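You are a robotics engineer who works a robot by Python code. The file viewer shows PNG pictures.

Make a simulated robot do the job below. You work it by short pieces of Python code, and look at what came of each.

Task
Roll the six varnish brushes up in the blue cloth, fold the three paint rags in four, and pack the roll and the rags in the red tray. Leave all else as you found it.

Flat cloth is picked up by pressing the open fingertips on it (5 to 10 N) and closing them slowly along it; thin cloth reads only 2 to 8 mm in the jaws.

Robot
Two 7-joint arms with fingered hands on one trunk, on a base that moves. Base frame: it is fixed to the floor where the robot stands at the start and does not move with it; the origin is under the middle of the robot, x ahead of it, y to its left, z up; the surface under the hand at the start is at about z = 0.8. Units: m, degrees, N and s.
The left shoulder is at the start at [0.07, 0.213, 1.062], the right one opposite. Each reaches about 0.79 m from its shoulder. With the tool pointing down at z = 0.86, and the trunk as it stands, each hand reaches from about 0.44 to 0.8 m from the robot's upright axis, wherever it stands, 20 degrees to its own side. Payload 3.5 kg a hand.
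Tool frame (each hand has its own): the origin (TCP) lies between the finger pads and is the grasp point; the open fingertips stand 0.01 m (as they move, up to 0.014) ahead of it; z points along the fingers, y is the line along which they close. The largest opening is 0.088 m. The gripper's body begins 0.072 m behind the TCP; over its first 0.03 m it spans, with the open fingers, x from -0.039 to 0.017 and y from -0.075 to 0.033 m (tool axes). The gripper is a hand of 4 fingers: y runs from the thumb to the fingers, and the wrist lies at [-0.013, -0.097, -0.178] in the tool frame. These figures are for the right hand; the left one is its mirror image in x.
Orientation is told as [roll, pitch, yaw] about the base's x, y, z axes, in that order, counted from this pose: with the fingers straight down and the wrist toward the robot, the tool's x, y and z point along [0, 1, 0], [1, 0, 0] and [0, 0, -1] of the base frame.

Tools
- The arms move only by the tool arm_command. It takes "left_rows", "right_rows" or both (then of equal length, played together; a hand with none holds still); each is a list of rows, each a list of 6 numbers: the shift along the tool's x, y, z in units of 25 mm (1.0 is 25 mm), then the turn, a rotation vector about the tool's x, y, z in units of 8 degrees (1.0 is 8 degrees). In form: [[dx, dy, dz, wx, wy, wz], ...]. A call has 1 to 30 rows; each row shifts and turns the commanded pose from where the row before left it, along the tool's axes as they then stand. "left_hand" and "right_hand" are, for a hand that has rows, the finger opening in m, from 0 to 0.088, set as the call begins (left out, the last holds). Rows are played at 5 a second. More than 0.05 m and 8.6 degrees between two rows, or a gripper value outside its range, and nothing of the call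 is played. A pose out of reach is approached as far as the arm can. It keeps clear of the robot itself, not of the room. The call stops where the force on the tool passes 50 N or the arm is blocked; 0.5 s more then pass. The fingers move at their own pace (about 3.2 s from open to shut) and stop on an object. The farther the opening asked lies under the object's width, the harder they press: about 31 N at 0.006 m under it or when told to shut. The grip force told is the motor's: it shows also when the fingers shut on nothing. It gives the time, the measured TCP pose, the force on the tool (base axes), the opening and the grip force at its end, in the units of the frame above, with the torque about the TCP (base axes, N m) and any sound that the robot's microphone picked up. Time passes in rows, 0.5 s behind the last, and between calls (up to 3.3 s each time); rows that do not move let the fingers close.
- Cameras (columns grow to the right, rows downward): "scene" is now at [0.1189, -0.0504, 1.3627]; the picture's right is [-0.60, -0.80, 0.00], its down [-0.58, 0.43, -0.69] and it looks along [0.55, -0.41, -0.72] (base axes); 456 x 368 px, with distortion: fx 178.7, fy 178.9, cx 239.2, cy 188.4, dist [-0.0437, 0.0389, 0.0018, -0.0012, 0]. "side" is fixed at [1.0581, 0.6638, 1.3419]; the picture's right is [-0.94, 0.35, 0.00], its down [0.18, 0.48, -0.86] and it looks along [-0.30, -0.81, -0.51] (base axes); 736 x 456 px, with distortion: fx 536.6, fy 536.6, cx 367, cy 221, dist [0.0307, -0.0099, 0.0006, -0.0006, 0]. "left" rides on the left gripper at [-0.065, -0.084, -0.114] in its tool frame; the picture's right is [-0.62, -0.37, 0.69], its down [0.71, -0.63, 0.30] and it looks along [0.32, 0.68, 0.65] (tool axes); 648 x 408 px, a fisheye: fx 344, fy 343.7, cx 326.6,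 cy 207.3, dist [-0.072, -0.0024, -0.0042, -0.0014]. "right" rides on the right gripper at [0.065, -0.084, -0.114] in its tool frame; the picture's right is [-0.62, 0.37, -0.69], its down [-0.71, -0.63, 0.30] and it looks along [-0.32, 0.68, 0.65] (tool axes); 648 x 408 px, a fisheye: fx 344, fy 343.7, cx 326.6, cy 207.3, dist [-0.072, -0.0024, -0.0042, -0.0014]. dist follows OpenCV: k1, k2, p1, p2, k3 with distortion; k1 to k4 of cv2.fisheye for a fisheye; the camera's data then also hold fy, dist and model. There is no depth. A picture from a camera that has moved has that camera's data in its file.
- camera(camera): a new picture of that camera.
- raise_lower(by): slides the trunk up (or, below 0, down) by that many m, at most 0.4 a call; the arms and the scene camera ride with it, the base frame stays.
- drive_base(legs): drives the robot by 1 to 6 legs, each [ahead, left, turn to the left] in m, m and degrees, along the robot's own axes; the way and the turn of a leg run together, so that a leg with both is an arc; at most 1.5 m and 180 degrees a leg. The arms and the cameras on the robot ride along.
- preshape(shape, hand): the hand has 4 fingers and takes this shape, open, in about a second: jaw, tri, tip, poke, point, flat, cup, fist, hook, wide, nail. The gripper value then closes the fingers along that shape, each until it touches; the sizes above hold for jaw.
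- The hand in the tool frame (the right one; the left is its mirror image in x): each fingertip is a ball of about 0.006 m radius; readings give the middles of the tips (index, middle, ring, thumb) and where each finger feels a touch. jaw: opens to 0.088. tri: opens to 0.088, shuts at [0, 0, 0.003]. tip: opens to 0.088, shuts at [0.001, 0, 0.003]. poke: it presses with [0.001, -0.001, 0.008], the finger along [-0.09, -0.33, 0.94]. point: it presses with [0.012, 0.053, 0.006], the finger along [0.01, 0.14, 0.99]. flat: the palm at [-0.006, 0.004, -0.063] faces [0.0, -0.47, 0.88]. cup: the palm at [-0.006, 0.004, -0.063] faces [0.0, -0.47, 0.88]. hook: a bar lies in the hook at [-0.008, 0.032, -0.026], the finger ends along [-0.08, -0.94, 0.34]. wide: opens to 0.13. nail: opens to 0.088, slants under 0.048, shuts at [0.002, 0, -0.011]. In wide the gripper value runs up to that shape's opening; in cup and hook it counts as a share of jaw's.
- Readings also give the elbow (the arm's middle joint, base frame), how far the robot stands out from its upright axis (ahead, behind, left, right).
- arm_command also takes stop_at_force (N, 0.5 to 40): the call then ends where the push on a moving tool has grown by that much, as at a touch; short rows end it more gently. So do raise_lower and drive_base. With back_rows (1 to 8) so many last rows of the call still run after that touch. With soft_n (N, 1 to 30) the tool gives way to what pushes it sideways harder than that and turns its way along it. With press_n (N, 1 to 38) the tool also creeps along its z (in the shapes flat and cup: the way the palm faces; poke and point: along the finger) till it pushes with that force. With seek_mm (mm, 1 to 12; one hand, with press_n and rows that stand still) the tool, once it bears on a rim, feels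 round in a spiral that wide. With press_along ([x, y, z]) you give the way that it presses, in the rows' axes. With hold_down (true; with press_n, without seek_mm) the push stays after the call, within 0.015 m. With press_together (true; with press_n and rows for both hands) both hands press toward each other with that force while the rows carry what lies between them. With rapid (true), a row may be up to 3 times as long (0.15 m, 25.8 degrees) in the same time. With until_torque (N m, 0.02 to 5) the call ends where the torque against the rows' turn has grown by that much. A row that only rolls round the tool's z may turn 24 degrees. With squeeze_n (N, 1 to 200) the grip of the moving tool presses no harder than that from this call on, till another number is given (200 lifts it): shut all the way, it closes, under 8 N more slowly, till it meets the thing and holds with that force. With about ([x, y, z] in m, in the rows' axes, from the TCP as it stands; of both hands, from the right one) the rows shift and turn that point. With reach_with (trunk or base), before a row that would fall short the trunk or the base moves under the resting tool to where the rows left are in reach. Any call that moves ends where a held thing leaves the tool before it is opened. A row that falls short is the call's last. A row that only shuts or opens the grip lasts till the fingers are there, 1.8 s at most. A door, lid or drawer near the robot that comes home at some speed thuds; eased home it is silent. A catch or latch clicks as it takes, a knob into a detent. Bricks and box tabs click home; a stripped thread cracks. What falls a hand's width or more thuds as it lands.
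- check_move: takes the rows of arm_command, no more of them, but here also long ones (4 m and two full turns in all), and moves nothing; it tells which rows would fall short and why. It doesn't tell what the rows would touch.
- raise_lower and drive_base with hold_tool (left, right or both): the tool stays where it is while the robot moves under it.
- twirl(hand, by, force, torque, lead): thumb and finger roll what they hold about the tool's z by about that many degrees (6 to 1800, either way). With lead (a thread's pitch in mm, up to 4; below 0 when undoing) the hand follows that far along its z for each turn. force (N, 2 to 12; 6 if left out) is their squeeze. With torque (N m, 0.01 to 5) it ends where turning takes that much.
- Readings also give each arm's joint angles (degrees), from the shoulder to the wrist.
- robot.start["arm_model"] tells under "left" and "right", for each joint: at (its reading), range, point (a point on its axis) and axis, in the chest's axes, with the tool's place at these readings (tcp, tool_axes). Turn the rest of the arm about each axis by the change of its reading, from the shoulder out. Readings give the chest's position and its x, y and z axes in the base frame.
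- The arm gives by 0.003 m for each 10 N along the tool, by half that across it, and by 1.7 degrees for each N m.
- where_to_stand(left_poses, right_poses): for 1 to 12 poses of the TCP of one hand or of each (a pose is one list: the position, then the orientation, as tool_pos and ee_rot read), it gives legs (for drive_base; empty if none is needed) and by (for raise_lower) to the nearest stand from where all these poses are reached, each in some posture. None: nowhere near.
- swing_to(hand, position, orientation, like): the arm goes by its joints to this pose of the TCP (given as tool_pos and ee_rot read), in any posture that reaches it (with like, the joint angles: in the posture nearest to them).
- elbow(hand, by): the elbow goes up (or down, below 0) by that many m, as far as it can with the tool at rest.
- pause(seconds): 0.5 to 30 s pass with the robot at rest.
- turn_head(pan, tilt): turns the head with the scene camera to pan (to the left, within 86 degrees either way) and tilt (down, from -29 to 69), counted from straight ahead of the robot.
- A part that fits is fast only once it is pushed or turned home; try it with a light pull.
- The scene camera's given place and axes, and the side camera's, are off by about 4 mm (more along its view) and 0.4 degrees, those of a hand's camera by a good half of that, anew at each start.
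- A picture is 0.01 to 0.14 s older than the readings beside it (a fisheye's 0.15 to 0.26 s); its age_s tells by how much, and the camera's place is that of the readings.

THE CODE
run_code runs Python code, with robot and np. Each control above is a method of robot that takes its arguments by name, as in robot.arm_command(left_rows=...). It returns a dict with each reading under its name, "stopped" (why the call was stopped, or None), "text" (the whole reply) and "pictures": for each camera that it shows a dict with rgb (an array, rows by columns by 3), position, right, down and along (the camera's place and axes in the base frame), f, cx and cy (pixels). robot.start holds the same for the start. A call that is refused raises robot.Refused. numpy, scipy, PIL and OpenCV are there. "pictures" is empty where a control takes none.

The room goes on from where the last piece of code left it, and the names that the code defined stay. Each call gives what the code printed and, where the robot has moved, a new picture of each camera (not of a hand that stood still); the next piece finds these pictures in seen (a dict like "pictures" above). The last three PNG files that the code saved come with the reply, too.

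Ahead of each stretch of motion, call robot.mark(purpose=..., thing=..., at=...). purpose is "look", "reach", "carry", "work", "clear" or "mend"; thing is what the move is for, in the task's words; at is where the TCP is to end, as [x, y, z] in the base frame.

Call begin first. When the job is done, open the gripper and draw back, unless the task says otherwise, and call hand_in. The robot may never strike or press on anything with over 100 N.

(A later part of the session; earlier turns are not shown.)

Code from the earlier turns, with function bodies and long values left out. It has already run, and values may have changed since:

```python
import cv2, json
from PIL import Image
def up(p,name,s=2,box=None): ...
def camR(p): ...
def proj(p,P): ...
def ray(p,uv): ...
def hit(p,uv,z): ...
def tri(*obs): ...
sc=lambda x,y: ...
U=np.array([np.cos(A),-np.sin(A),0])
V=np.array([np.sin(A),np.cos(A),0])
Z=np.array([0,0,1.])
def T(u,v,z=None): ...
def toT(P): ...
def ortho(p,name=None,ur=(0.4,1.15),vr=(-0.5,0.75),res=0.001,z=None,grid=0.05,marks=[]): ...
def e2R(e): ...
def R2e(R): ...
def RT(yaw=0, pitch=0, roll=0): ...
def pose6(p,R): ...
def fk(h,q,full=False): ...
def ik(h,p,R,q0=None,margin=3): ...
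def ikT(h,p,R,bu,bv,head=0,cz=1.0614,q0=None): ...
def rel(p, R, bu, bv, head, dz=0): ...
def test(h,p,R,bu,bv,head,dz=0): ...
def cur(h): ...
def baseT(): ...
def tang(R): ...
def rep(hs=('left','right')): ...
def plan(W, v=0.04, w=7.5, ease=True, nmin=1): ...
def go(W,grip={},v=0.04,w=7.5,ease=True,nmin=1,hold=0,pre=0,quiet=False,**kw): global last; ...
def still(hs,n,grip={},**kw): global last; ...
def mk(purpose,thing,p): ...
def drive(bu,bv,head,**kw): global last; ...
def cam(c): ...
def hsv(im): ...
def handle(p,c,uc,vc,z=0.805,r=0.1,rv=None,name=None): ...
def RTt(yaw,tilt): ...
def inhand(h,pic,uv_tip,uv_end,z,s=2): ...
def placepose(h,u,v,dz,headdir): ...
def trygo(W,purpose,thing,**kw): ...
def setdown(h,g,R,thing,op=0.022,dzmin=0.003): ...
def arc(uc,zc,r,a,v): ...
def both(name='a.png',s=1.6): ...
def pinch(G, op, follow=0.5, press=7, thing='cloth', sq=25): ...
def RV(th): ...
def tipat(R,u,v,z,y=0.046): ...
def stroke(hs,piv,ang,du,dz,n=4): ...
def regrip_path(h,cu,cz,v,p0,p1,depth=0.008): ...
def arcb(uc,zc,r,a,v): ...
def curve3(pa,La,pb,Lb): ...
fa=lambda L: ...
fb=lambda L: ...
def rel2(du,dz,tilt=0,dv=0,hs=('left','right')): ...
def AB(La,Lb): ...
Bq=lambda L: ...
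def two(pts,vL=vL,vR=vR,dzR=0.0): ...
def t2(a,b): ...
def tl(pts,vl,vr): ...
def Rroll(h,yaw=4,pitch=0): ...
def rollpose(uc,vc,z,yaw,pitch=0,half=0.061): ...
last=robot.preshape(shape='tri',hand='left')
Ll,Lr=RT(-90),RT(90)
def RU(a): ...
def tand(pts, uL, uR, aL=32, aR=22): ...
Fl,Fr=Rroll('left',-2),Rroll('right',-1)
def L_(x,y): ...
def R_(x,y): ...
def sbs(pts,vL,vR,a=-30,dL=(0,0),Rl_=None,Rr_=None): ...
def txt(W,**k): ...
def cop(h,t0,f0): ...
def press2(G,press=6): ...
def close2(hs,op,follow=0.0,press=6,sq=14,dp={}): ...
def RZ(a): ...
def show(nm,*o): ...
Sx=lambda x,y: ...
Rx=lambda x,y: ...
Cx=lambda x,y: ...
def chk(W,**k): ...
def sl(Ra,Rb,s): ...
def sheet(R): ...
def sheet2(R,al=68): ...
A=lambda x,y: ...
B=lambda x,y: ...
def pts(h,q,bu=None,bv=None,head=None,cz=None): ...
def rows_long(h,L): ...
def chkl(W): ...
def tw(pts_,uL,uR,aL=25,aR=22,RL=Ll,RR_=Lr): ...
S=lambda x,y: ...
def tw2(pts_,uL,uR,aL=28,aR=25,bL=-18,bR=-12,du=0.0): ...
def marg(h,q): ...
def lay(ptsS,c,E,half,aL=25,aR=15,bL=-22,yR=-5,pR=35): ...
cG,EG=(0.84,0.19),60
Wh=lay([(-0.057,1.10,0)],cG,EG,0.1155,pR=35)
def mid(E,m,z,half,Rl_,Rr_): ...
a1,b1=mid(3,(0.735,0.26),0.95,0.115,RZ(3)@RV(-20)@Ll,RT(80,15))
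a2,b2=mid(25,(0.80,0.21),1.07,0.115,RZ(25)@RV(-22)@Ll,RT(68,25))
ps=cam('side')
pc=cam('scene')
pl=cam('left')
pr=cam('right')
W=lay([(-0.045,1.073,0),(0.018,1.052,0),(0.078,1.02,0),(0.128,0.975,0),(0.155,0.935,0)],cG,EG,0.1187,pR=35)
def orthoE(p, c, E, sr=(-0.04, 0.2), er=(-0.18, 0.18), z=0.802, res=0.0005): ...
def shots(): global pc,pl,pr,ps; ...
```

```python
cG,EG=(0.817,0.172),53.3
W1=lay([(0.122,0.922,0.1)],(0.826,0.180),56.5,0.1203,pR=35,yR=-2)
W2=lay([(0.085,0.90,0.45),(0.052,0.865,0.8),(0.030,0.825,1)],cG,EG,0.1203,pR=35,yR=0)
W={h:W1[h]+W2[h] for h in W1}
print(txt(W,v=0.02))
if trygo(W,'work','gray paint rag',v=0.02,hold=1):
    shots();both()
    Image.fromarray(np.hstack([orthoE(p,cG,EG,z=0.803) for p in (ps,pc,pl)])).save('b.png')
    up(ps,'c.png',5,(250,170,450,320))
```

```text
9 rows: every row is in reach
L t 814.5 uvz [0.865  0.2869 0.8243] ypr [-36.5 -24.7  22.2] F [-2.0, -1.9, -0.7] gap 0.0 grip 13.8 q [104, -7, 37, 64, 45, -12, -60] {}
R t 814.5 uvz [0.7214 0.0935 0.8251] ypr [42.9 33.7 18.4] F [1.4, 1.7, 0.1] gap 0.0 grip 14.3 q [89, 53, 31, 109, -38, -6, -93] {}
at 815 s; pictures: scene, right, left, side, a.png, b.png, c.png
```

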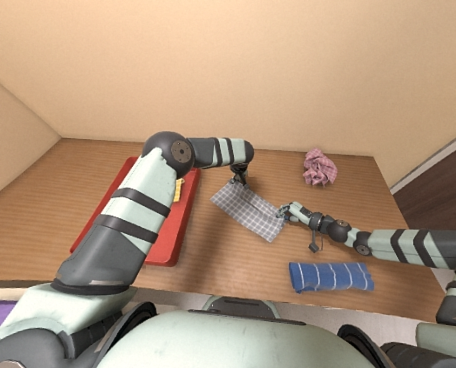

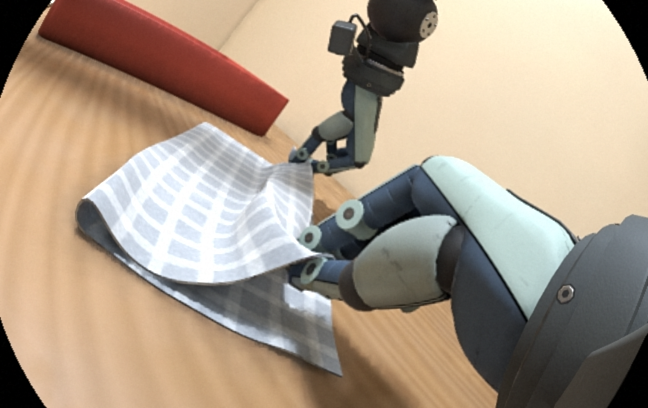

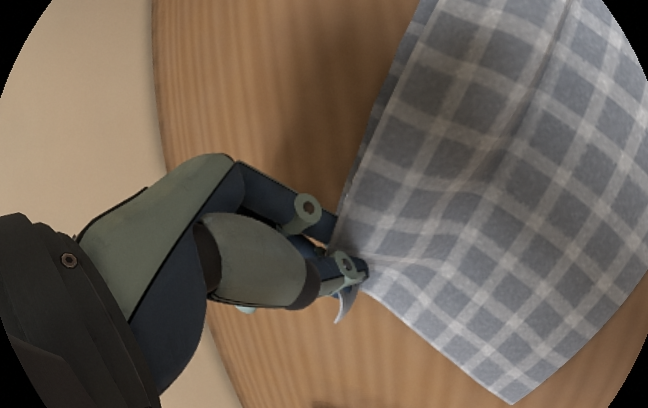

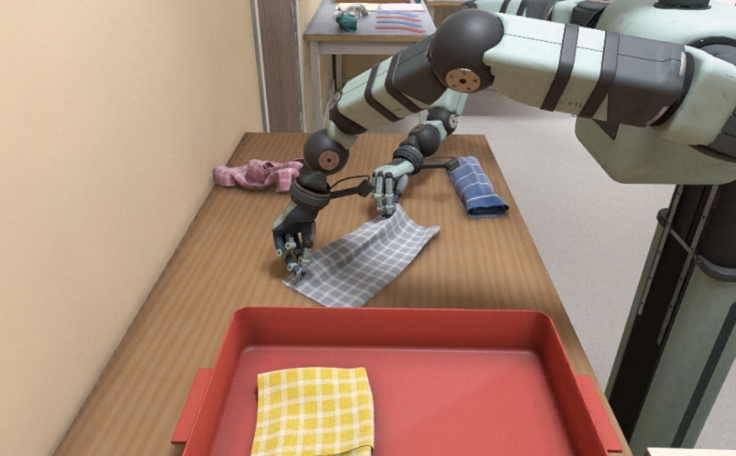

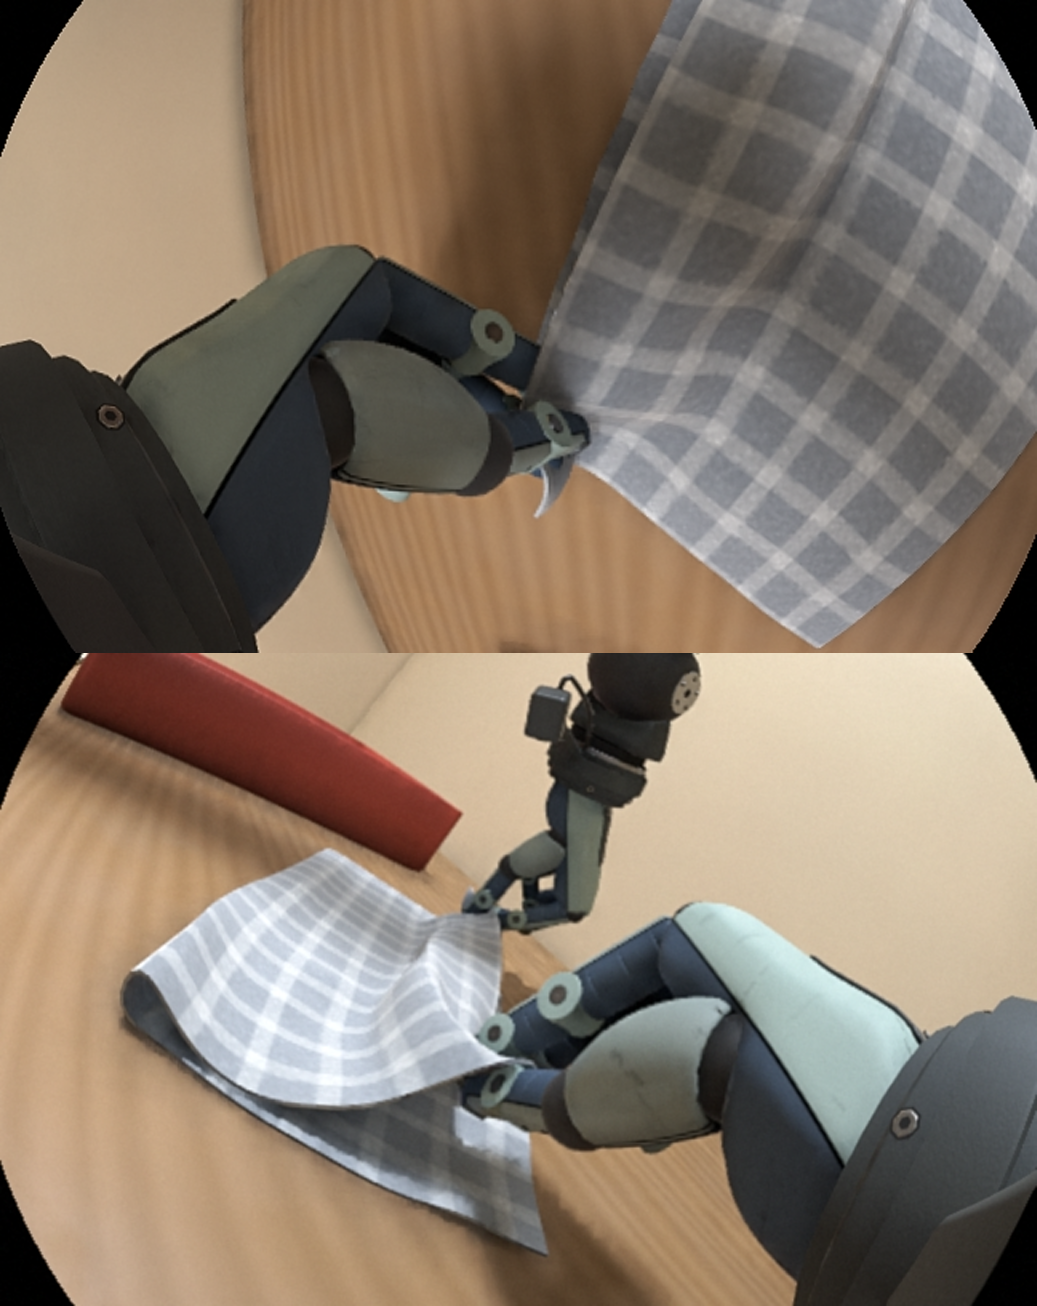

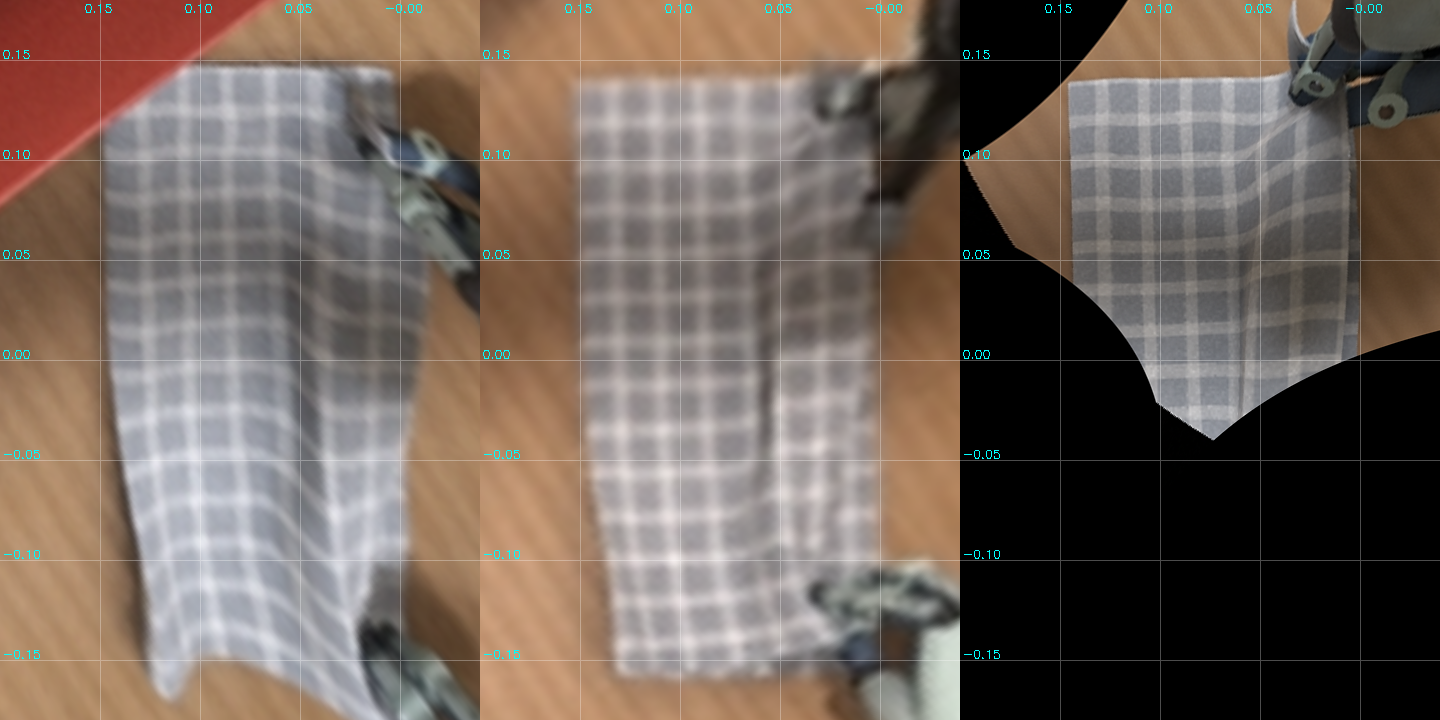

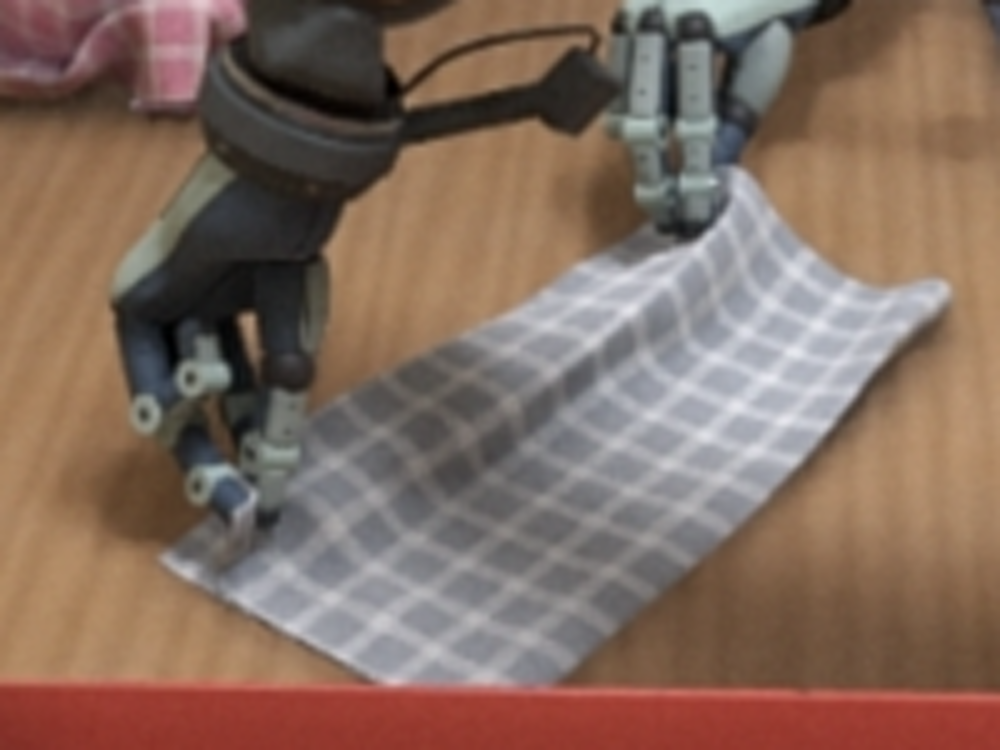

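```python
def SE(s,e_,z,c=None,E=None):
    c=cG if c is None else c;E=EG if E is None else E
    e=np.array([np.cos(np.radians(E)),np.sin(np.radians(E))]);n=np.array([-e[1],e[0]])
    return T(*(np.array(c)+s*n+e_*e),z)
pL,RL0=cur('left');pR,RR0=cur('right')
GL,GR=RZ(EG)@Fl,RZ(EG)@Fr
W={'left':[(SE(-0.005,0.135,0.835),RL0),(SE(0.02,0.13,0.90),sl(RL0,GL,0.3)),(SE(0.125,0,0.87),GL),(SE(0.125,0,0.81),GL),(SE(0.125,0,1.0),GL)],
   'right':[(SE(0.01,-0.16,0.83),RR0),(SE(0.0,-0.13,0.88),sl(RR0,GR,0.4)),(SE(0.016,0,0.87),GR),(SE(0.016,0,0.81),GR),(SE(0.016,0,1.0),GR)]}
print(chkl(W))
```

```text
(True, '')
at 815 s; pictures: scene, side
```

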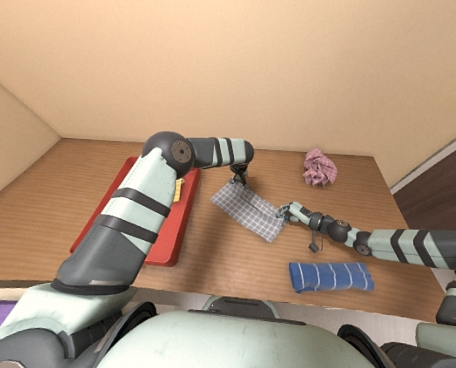

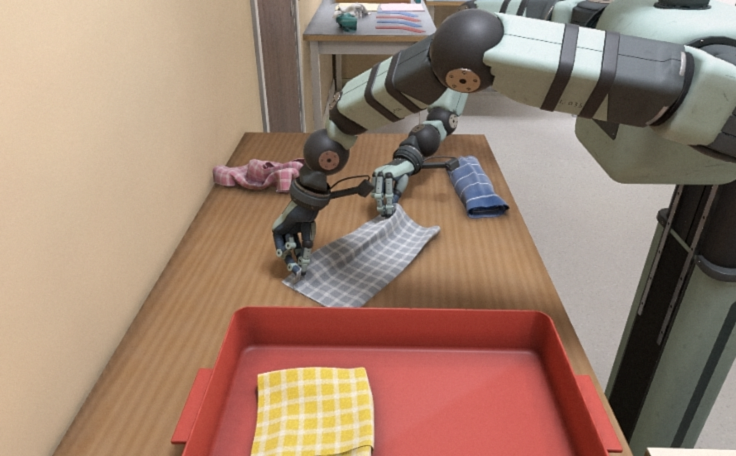

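```python
W={'left':[(SE(0.027,0.122,0.826),RL0),(SE(-0.012,0.135,0.836),RL0),(SE(-0.015,0.135,0.875),sl(RL0,GL,0.12))],
   'right':[(SE(0.028,-0.123,0.827),RR0),(SE(-0.012,-0.147,0.833),RR0),(SE(-0.018,-0.15,0.87),sl(RR0,GR,0.2))]}
if trygo(W,'clear','gray paint rag',v=np.array([0.001,0.012,0.02]),grip={'left':0.034,'right':0.034},ease=False):
    shots();both()
    Image.fromarray(np.hstack([orthoE(p,cG,EG,z=0.803) for p in (ps,pc,pl)])).save('b.png')
    up(ps,'c.png',5,(250,170,450,320))
```

```text
L t 818.3 uvz [0.9088 0.2713 0.8744] ypr [-27.  -20.1  21. ] F [-1.1, -1.5, -0.7] gap 0.0336 grip 0.1 q [103, -12, 36, 46, 49, -22, -57] {}
R t 818.3 uvz [0.7411 0.0412 0.8704] ypr [47.8 27.3 14.9] F [1.0, 1.7, -0.2] gap 0.0348 grip 0.1 q [109, 60, 27, 110, -21, -15, -89] {}
at 818 s; pictures: scene, right, left, side, a.png, b.png, c.png
```

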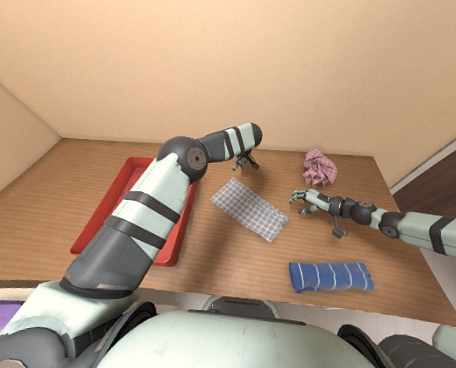

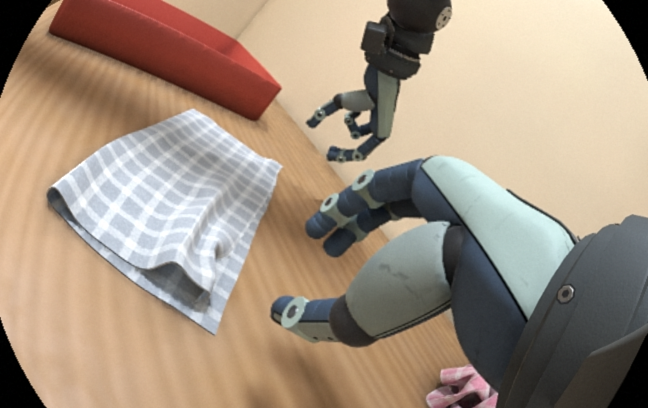

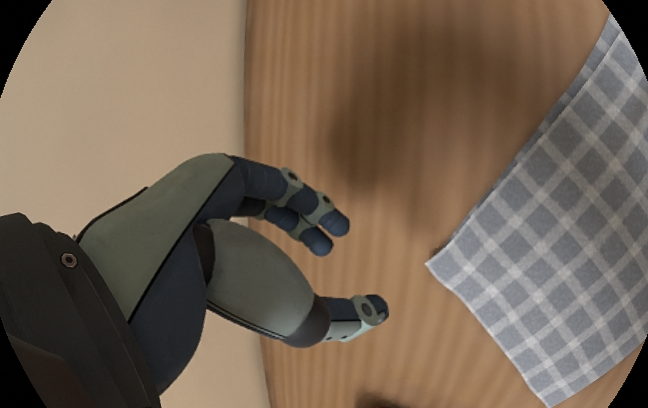

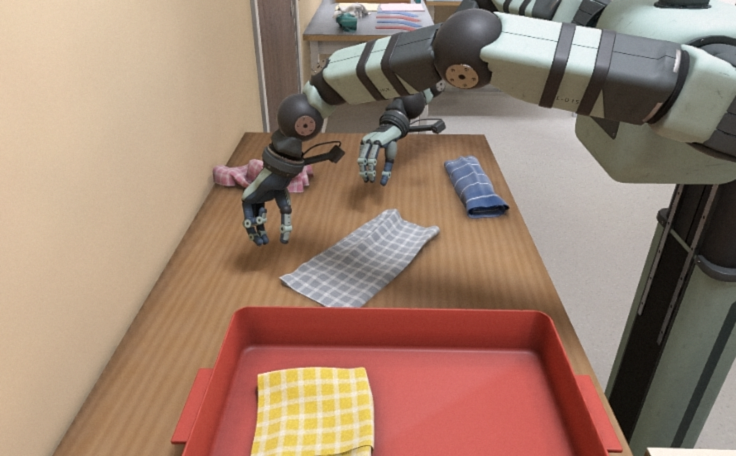

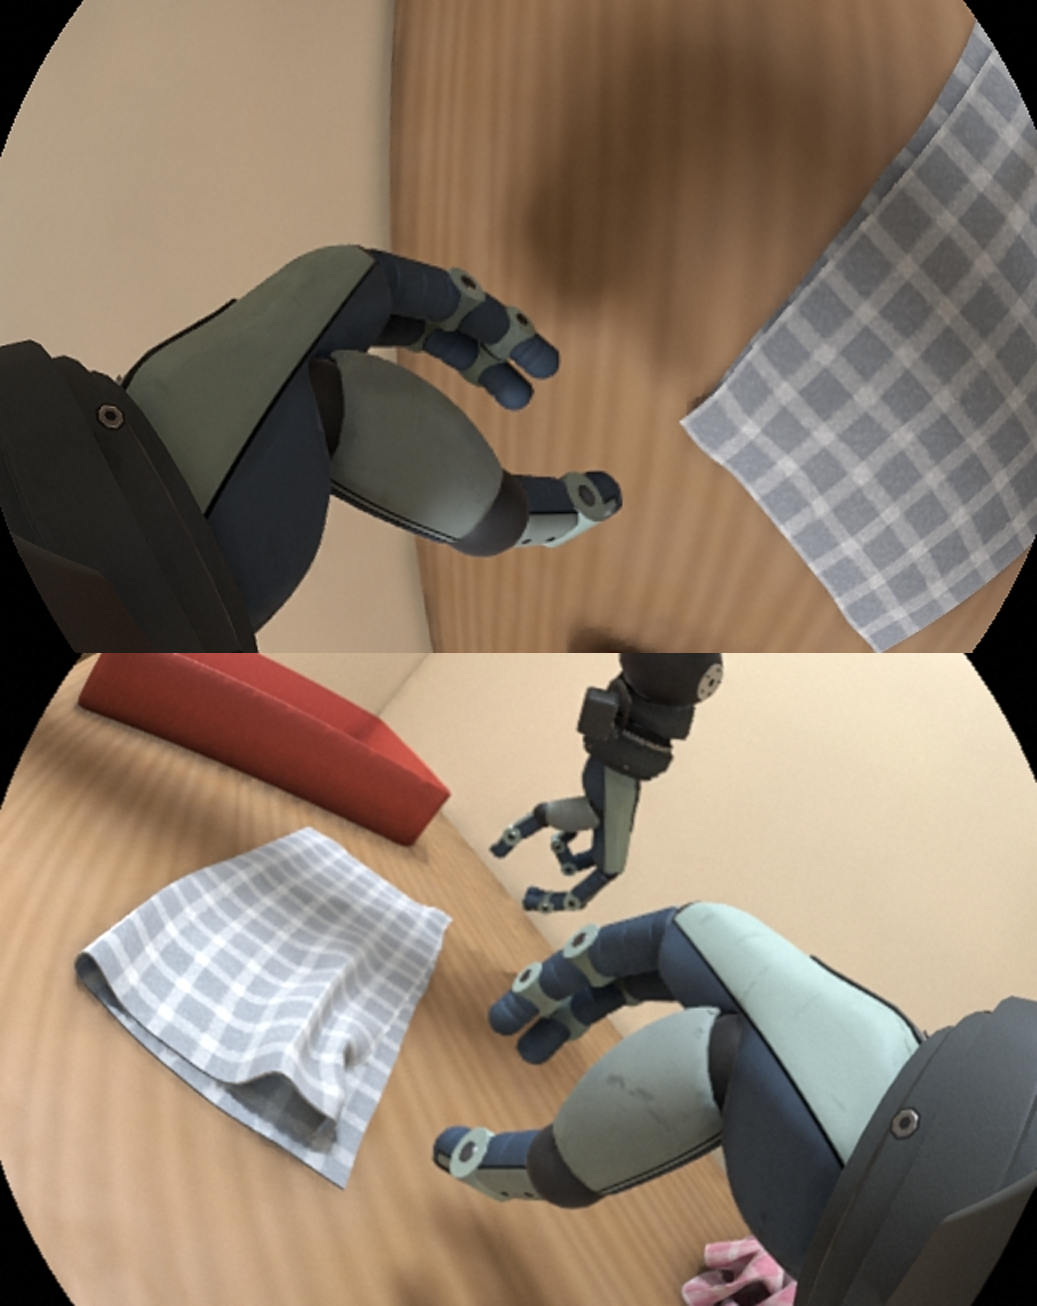

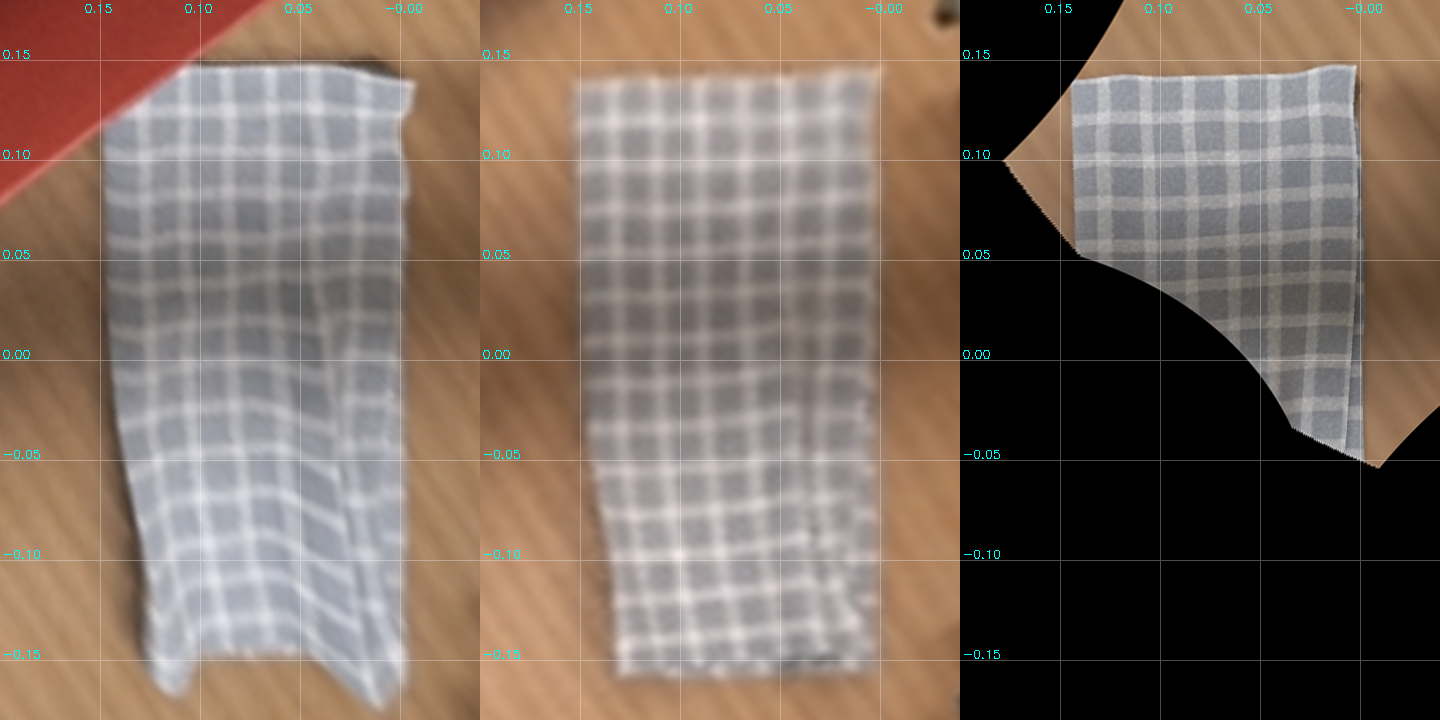

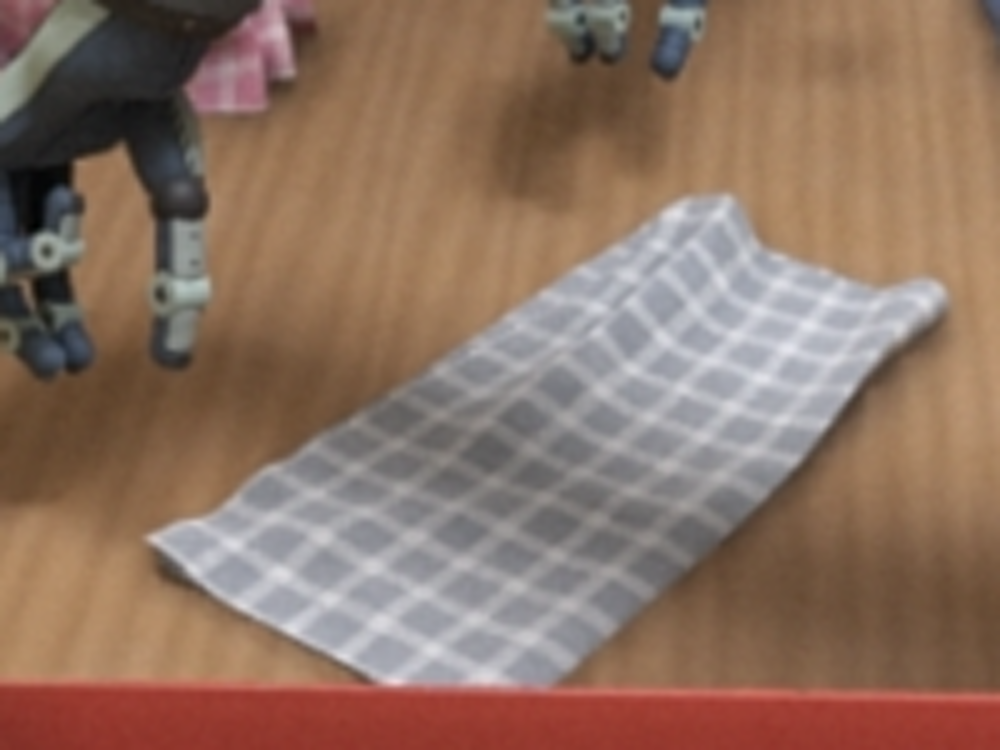

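```python
pL,RL0=cur('left');pR,RR0=cur('right')
W={'left':[(SE(0.09,0.09,0.885),sl(RL0,GL,0.55)),(SE(0.127,-0.001,0.845),GL)],
   'right':[(SE(-0.005,-0.08,0.875),sl(RR0,GR,0.55)),(SE(0.016,-0.001,0.845),GR)]}
if trygo(W,'reach','gray paint rag',v=0.03,hold=1):
    shots();both()
    Image.fromarray(np.hstack([orthoE(p,cG,EG,z=0.803) for p in (pl,pr)])).save('b.png')
```

```text
L t 822.1 uvz [0.716  0.2467 0.8454] ypr [44.2 -0.1 -7. ] F [-1.0, -0.6, -0.6] gap 0.0336 grip 0.1 q [114, -15, 49, 108, 72, 8, 75] {}
R t 822.1 uvz [0.8041 0.18   0.8445] ypr [62.2  0.   7.1] F [0.4, 1.3, 0.0] gap 0.0348 grip 0.1 q [109, 17, 36, 88, 3, -16, -67] {}
at 822 s; pictures: scene, right, left, side, a.png, b.png
```

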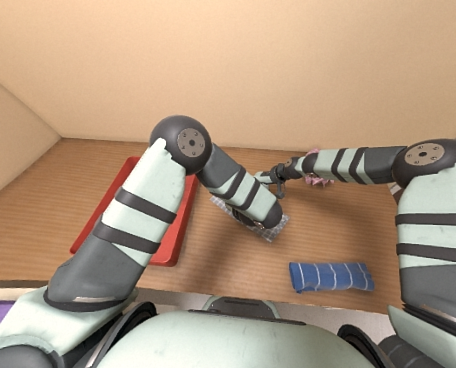

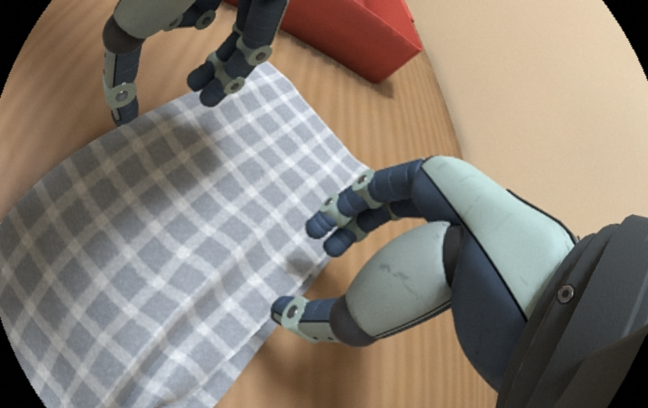

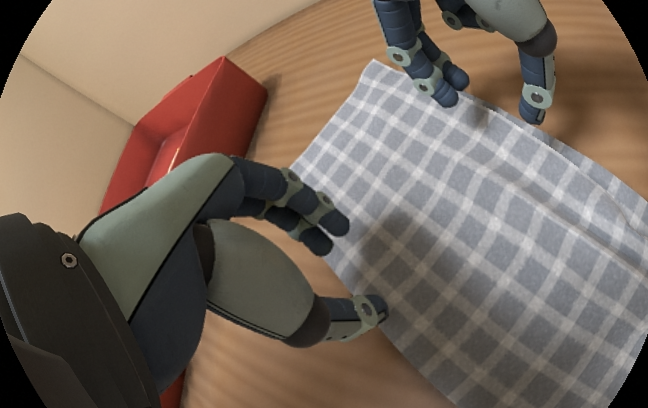

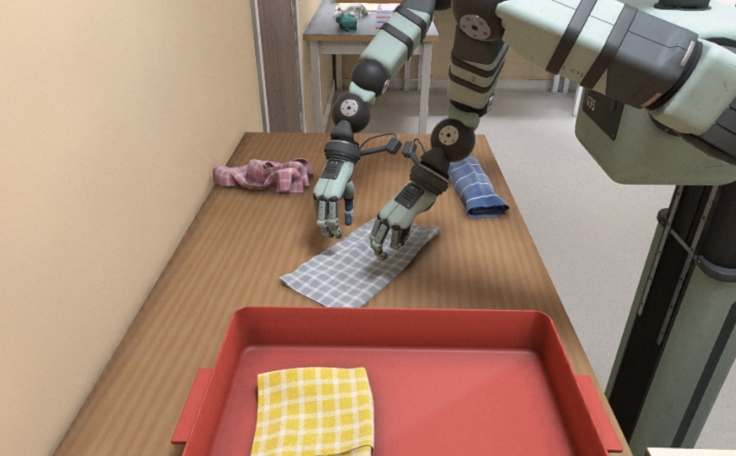

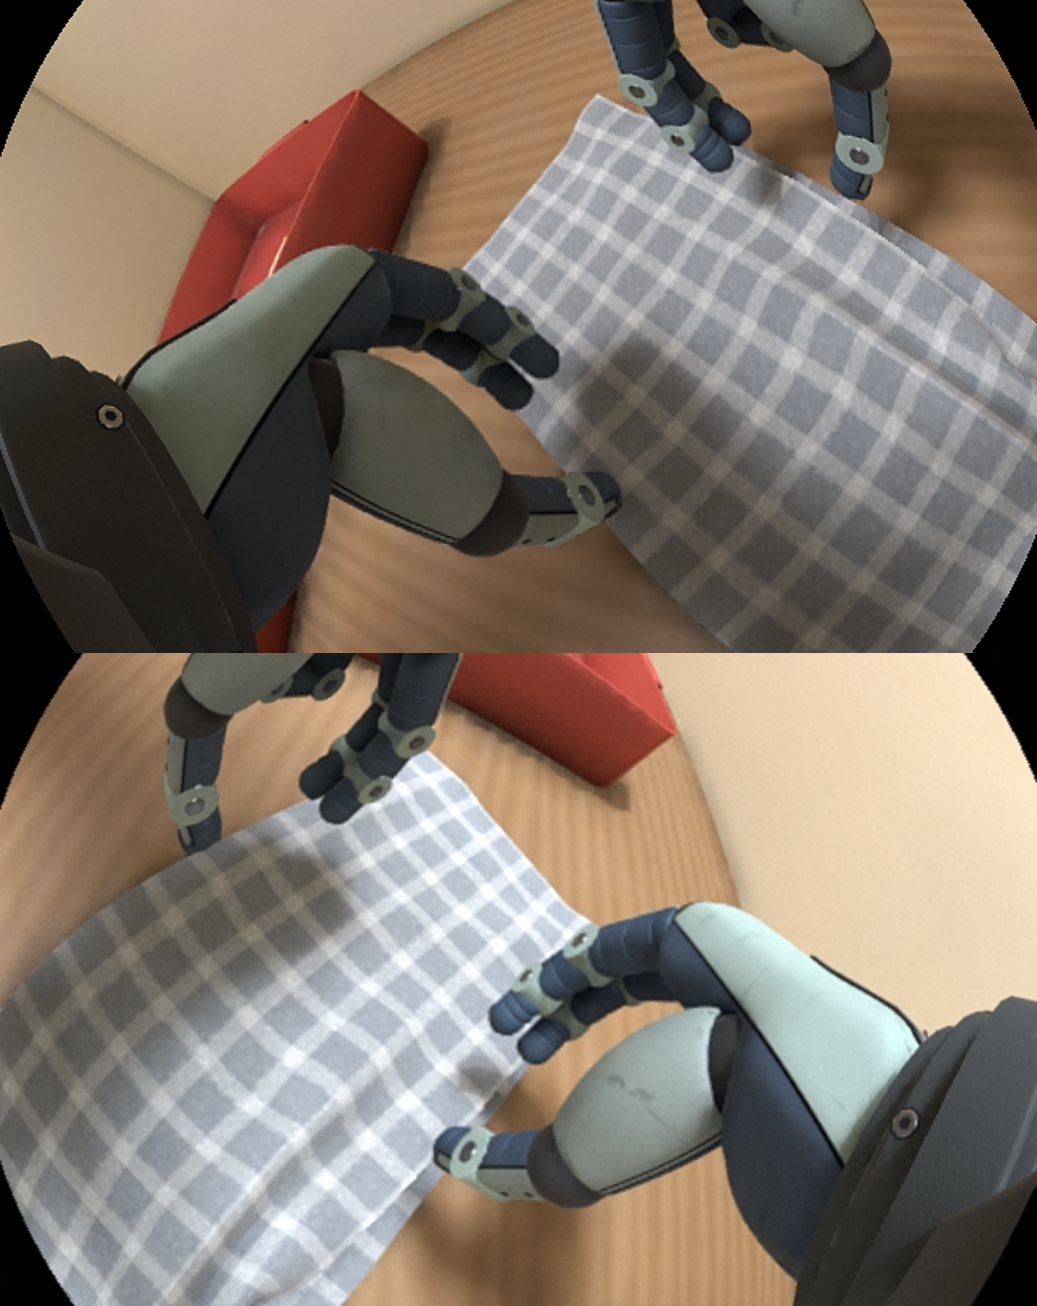

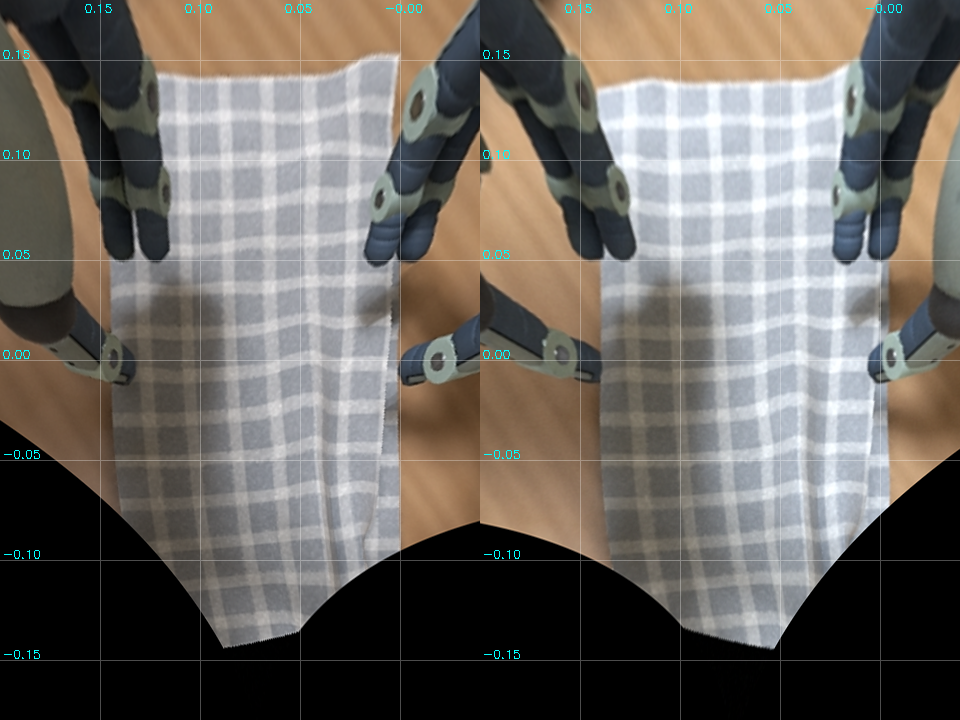

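```python
G={'left':(SE(0.1275,-0.0025,0.8125),GL),'right':(SE(0.018,-0.0025,0.8125),GR)}
mk('reach','gray paint rag',G['left'][0])
bl=press2(G,6)
```

```text
L t 824.4 uvz [0.7134 0.2463 0.8095] ypr [44.2  0.2 -7.1] F [-0.4, 0.3, 7.0] gap 0.0346 grip 0.1 q [109, -18, 45, 104, 71, 11, 76] {}
R t 824.4 uvz [0.801  0.1809 0.8098] ypr [62.2  0.2  6.8] F [1.1, 0.5, 6.5] gap 0.0348 grip 0.0 q [104, 16, 35, 85, 1, -14, -69] {}
left cop x,y,F [0.0051 0.0078 7.6126] half 0.0233
right cop x,y,F [-0.0101 -0.0109  6.5801] half 0.023399999999999997
at 824 s; pictures: scene, right, left, side
```

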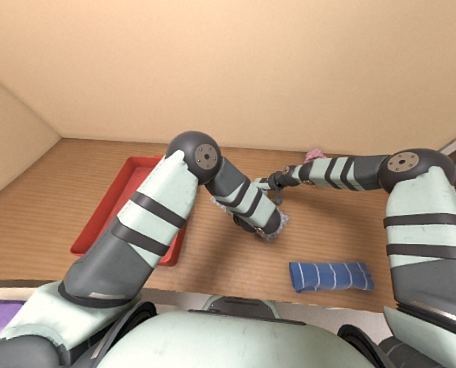

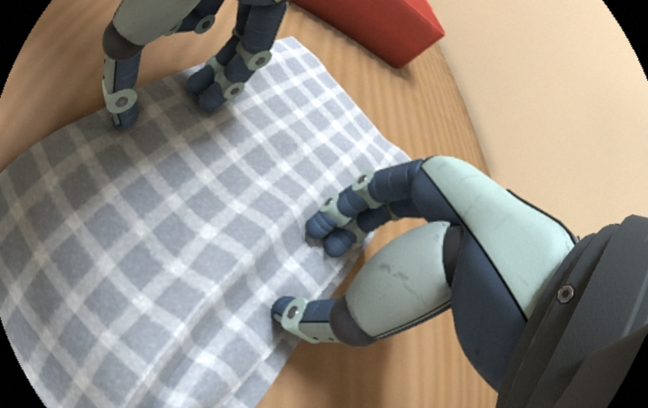

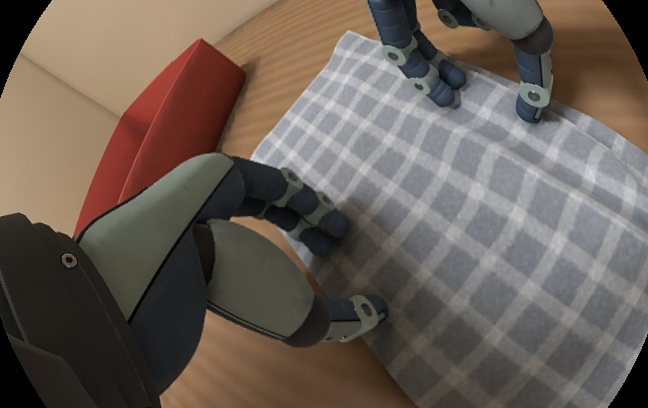

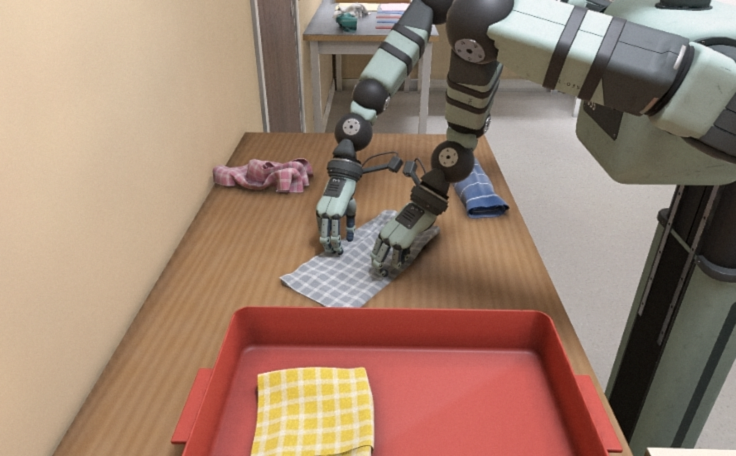

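```python
mk('work','gray paint rag',cur('left')[0])
close2(['left','right'],0.034,0.0,6,14,dp={'right':0.6})
pl0=cam('left');pr0=cam('right')
go({h:[(cur(h)[0]+0.035*Z,cur(h)[1])] for h in ('left','right')},v=0.012,hold=1)
shots();both();up(ps,'c.png',5,(250,170,450,320))
```

```text
L t 826.9 uvz [0.7132 0.2454 0.8095] ypr [44.1 -0.1 -7.2] F [-1.5, -0.6, 5.2] gap 0.0 grip 14.1 q [109, -18, 45, 104, 71, 11, 76] {}
R t 826.9 uvz [0.8004 0.1817 0.8101] ypr [62.4 -0.5  6.9] F [-1.3, 2.2, 4.8] gap 0.0 grip 13.6 q [104, 15, 35, 85, 2, -14, -68] {}
left [[-0.01, 0.0017, 0.0027], [0.0072, 0.0048, 0.0021], [0.0213, -0.0057, -0.0518], [-0.001, -0.0098, 0.0026]]
right [[0.0075, 0.0016, 0.0029], [-0.0069, 0.0029, 0.0031], [-0.0217, -0.006, -0.0504], [-0.0001, -0.0063, 0.0027]]
L t 828.0 uvz [0.7135 0.2459 0.842 ] ypr [44.2 -0.1 -7. ] F [-1.1, -0.4, -1.0] gap 0.0 grip 13.7 q [114, -16, 49, 108, 72, 8, 75] {}
R t 828.0 uvz [0.8008 0.1804 0.8427] ypr [62.3 -0.6  6.8] F [0.3, 1.4, -0.1] gap 0.0 grip 13.7 q [109, 16, 36, 88, 3, -15, -66] {}
at 828 s; pictures: scene, right, left, side, a.png, c.png
```

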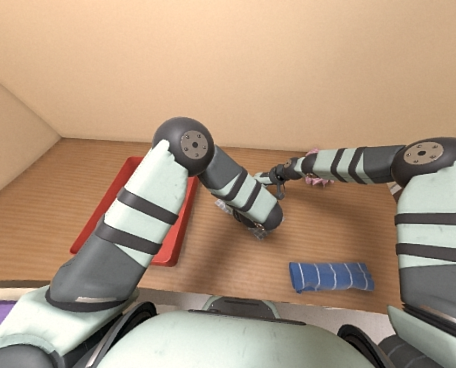

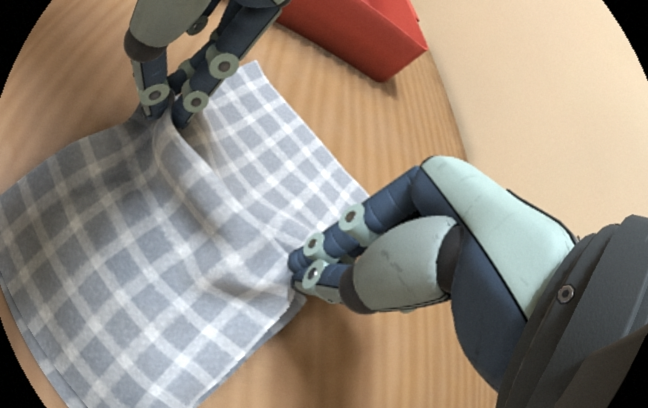

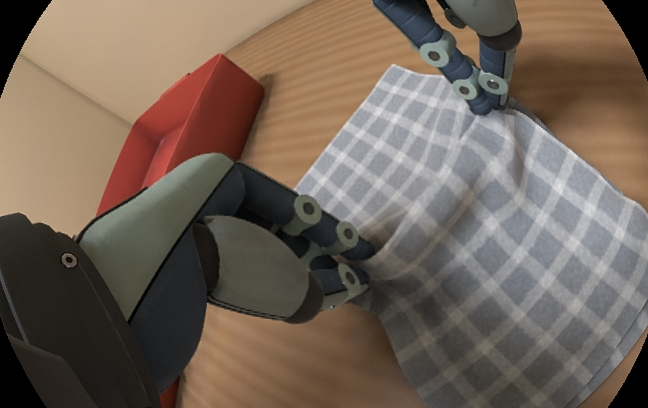

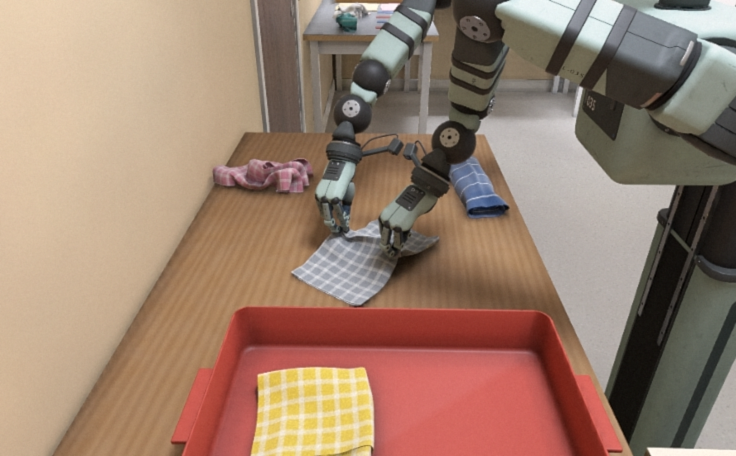

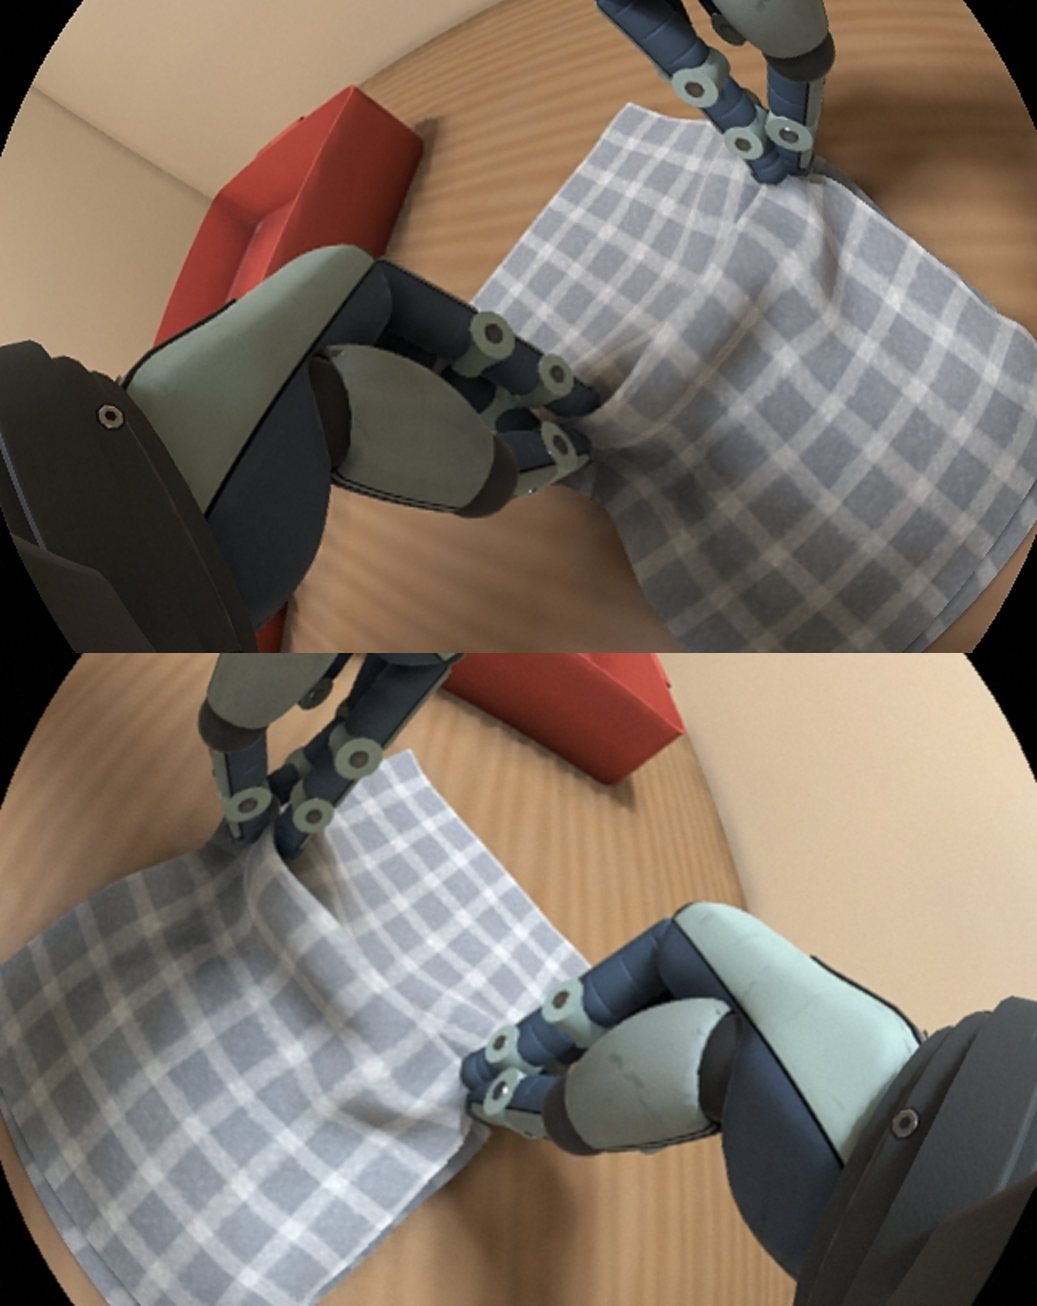

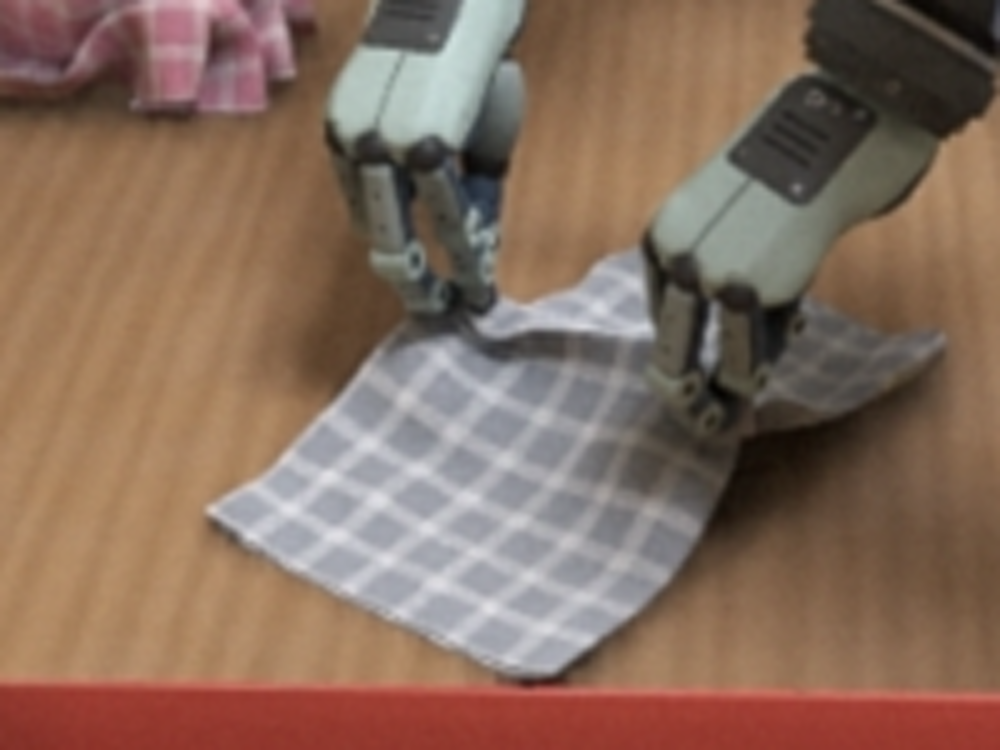

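```python
def crop(p,box,s): return cv2.resize(p['rgb'][box[1]:box[3],box[0]:box[2]],None,fx=s,fy=s,interpolation=cv2.INTER_CUBIC)
Image.fromarray(np.vstack([np.hstack([crop(pr0,(230,220,370,340),5),crop(pl0,(430,50,570,170),5)]),np.hstack([crop(pr,(230,220,370,340),5),crop(pl,(430,50,570,170),5)])])).save('a.png')
print(last['right_fingertips'],last['left_fingertips'])
```

```text
[[0.0067, 0.0003, 0.0029], [-0.0077, 0.0025, 0.0019], [-0.0216, -0.004, -0.0547], [-0.0007, -0.0051, 0.0028]] [[-0.01, 0.0017, 0.0027], [0.0095, 0.0028, 0.0009], [0.0207, -0.0038, -0.0552], [0.0001, -0.0082, 0.0039]]
at 828 s; pictures: a.png
```

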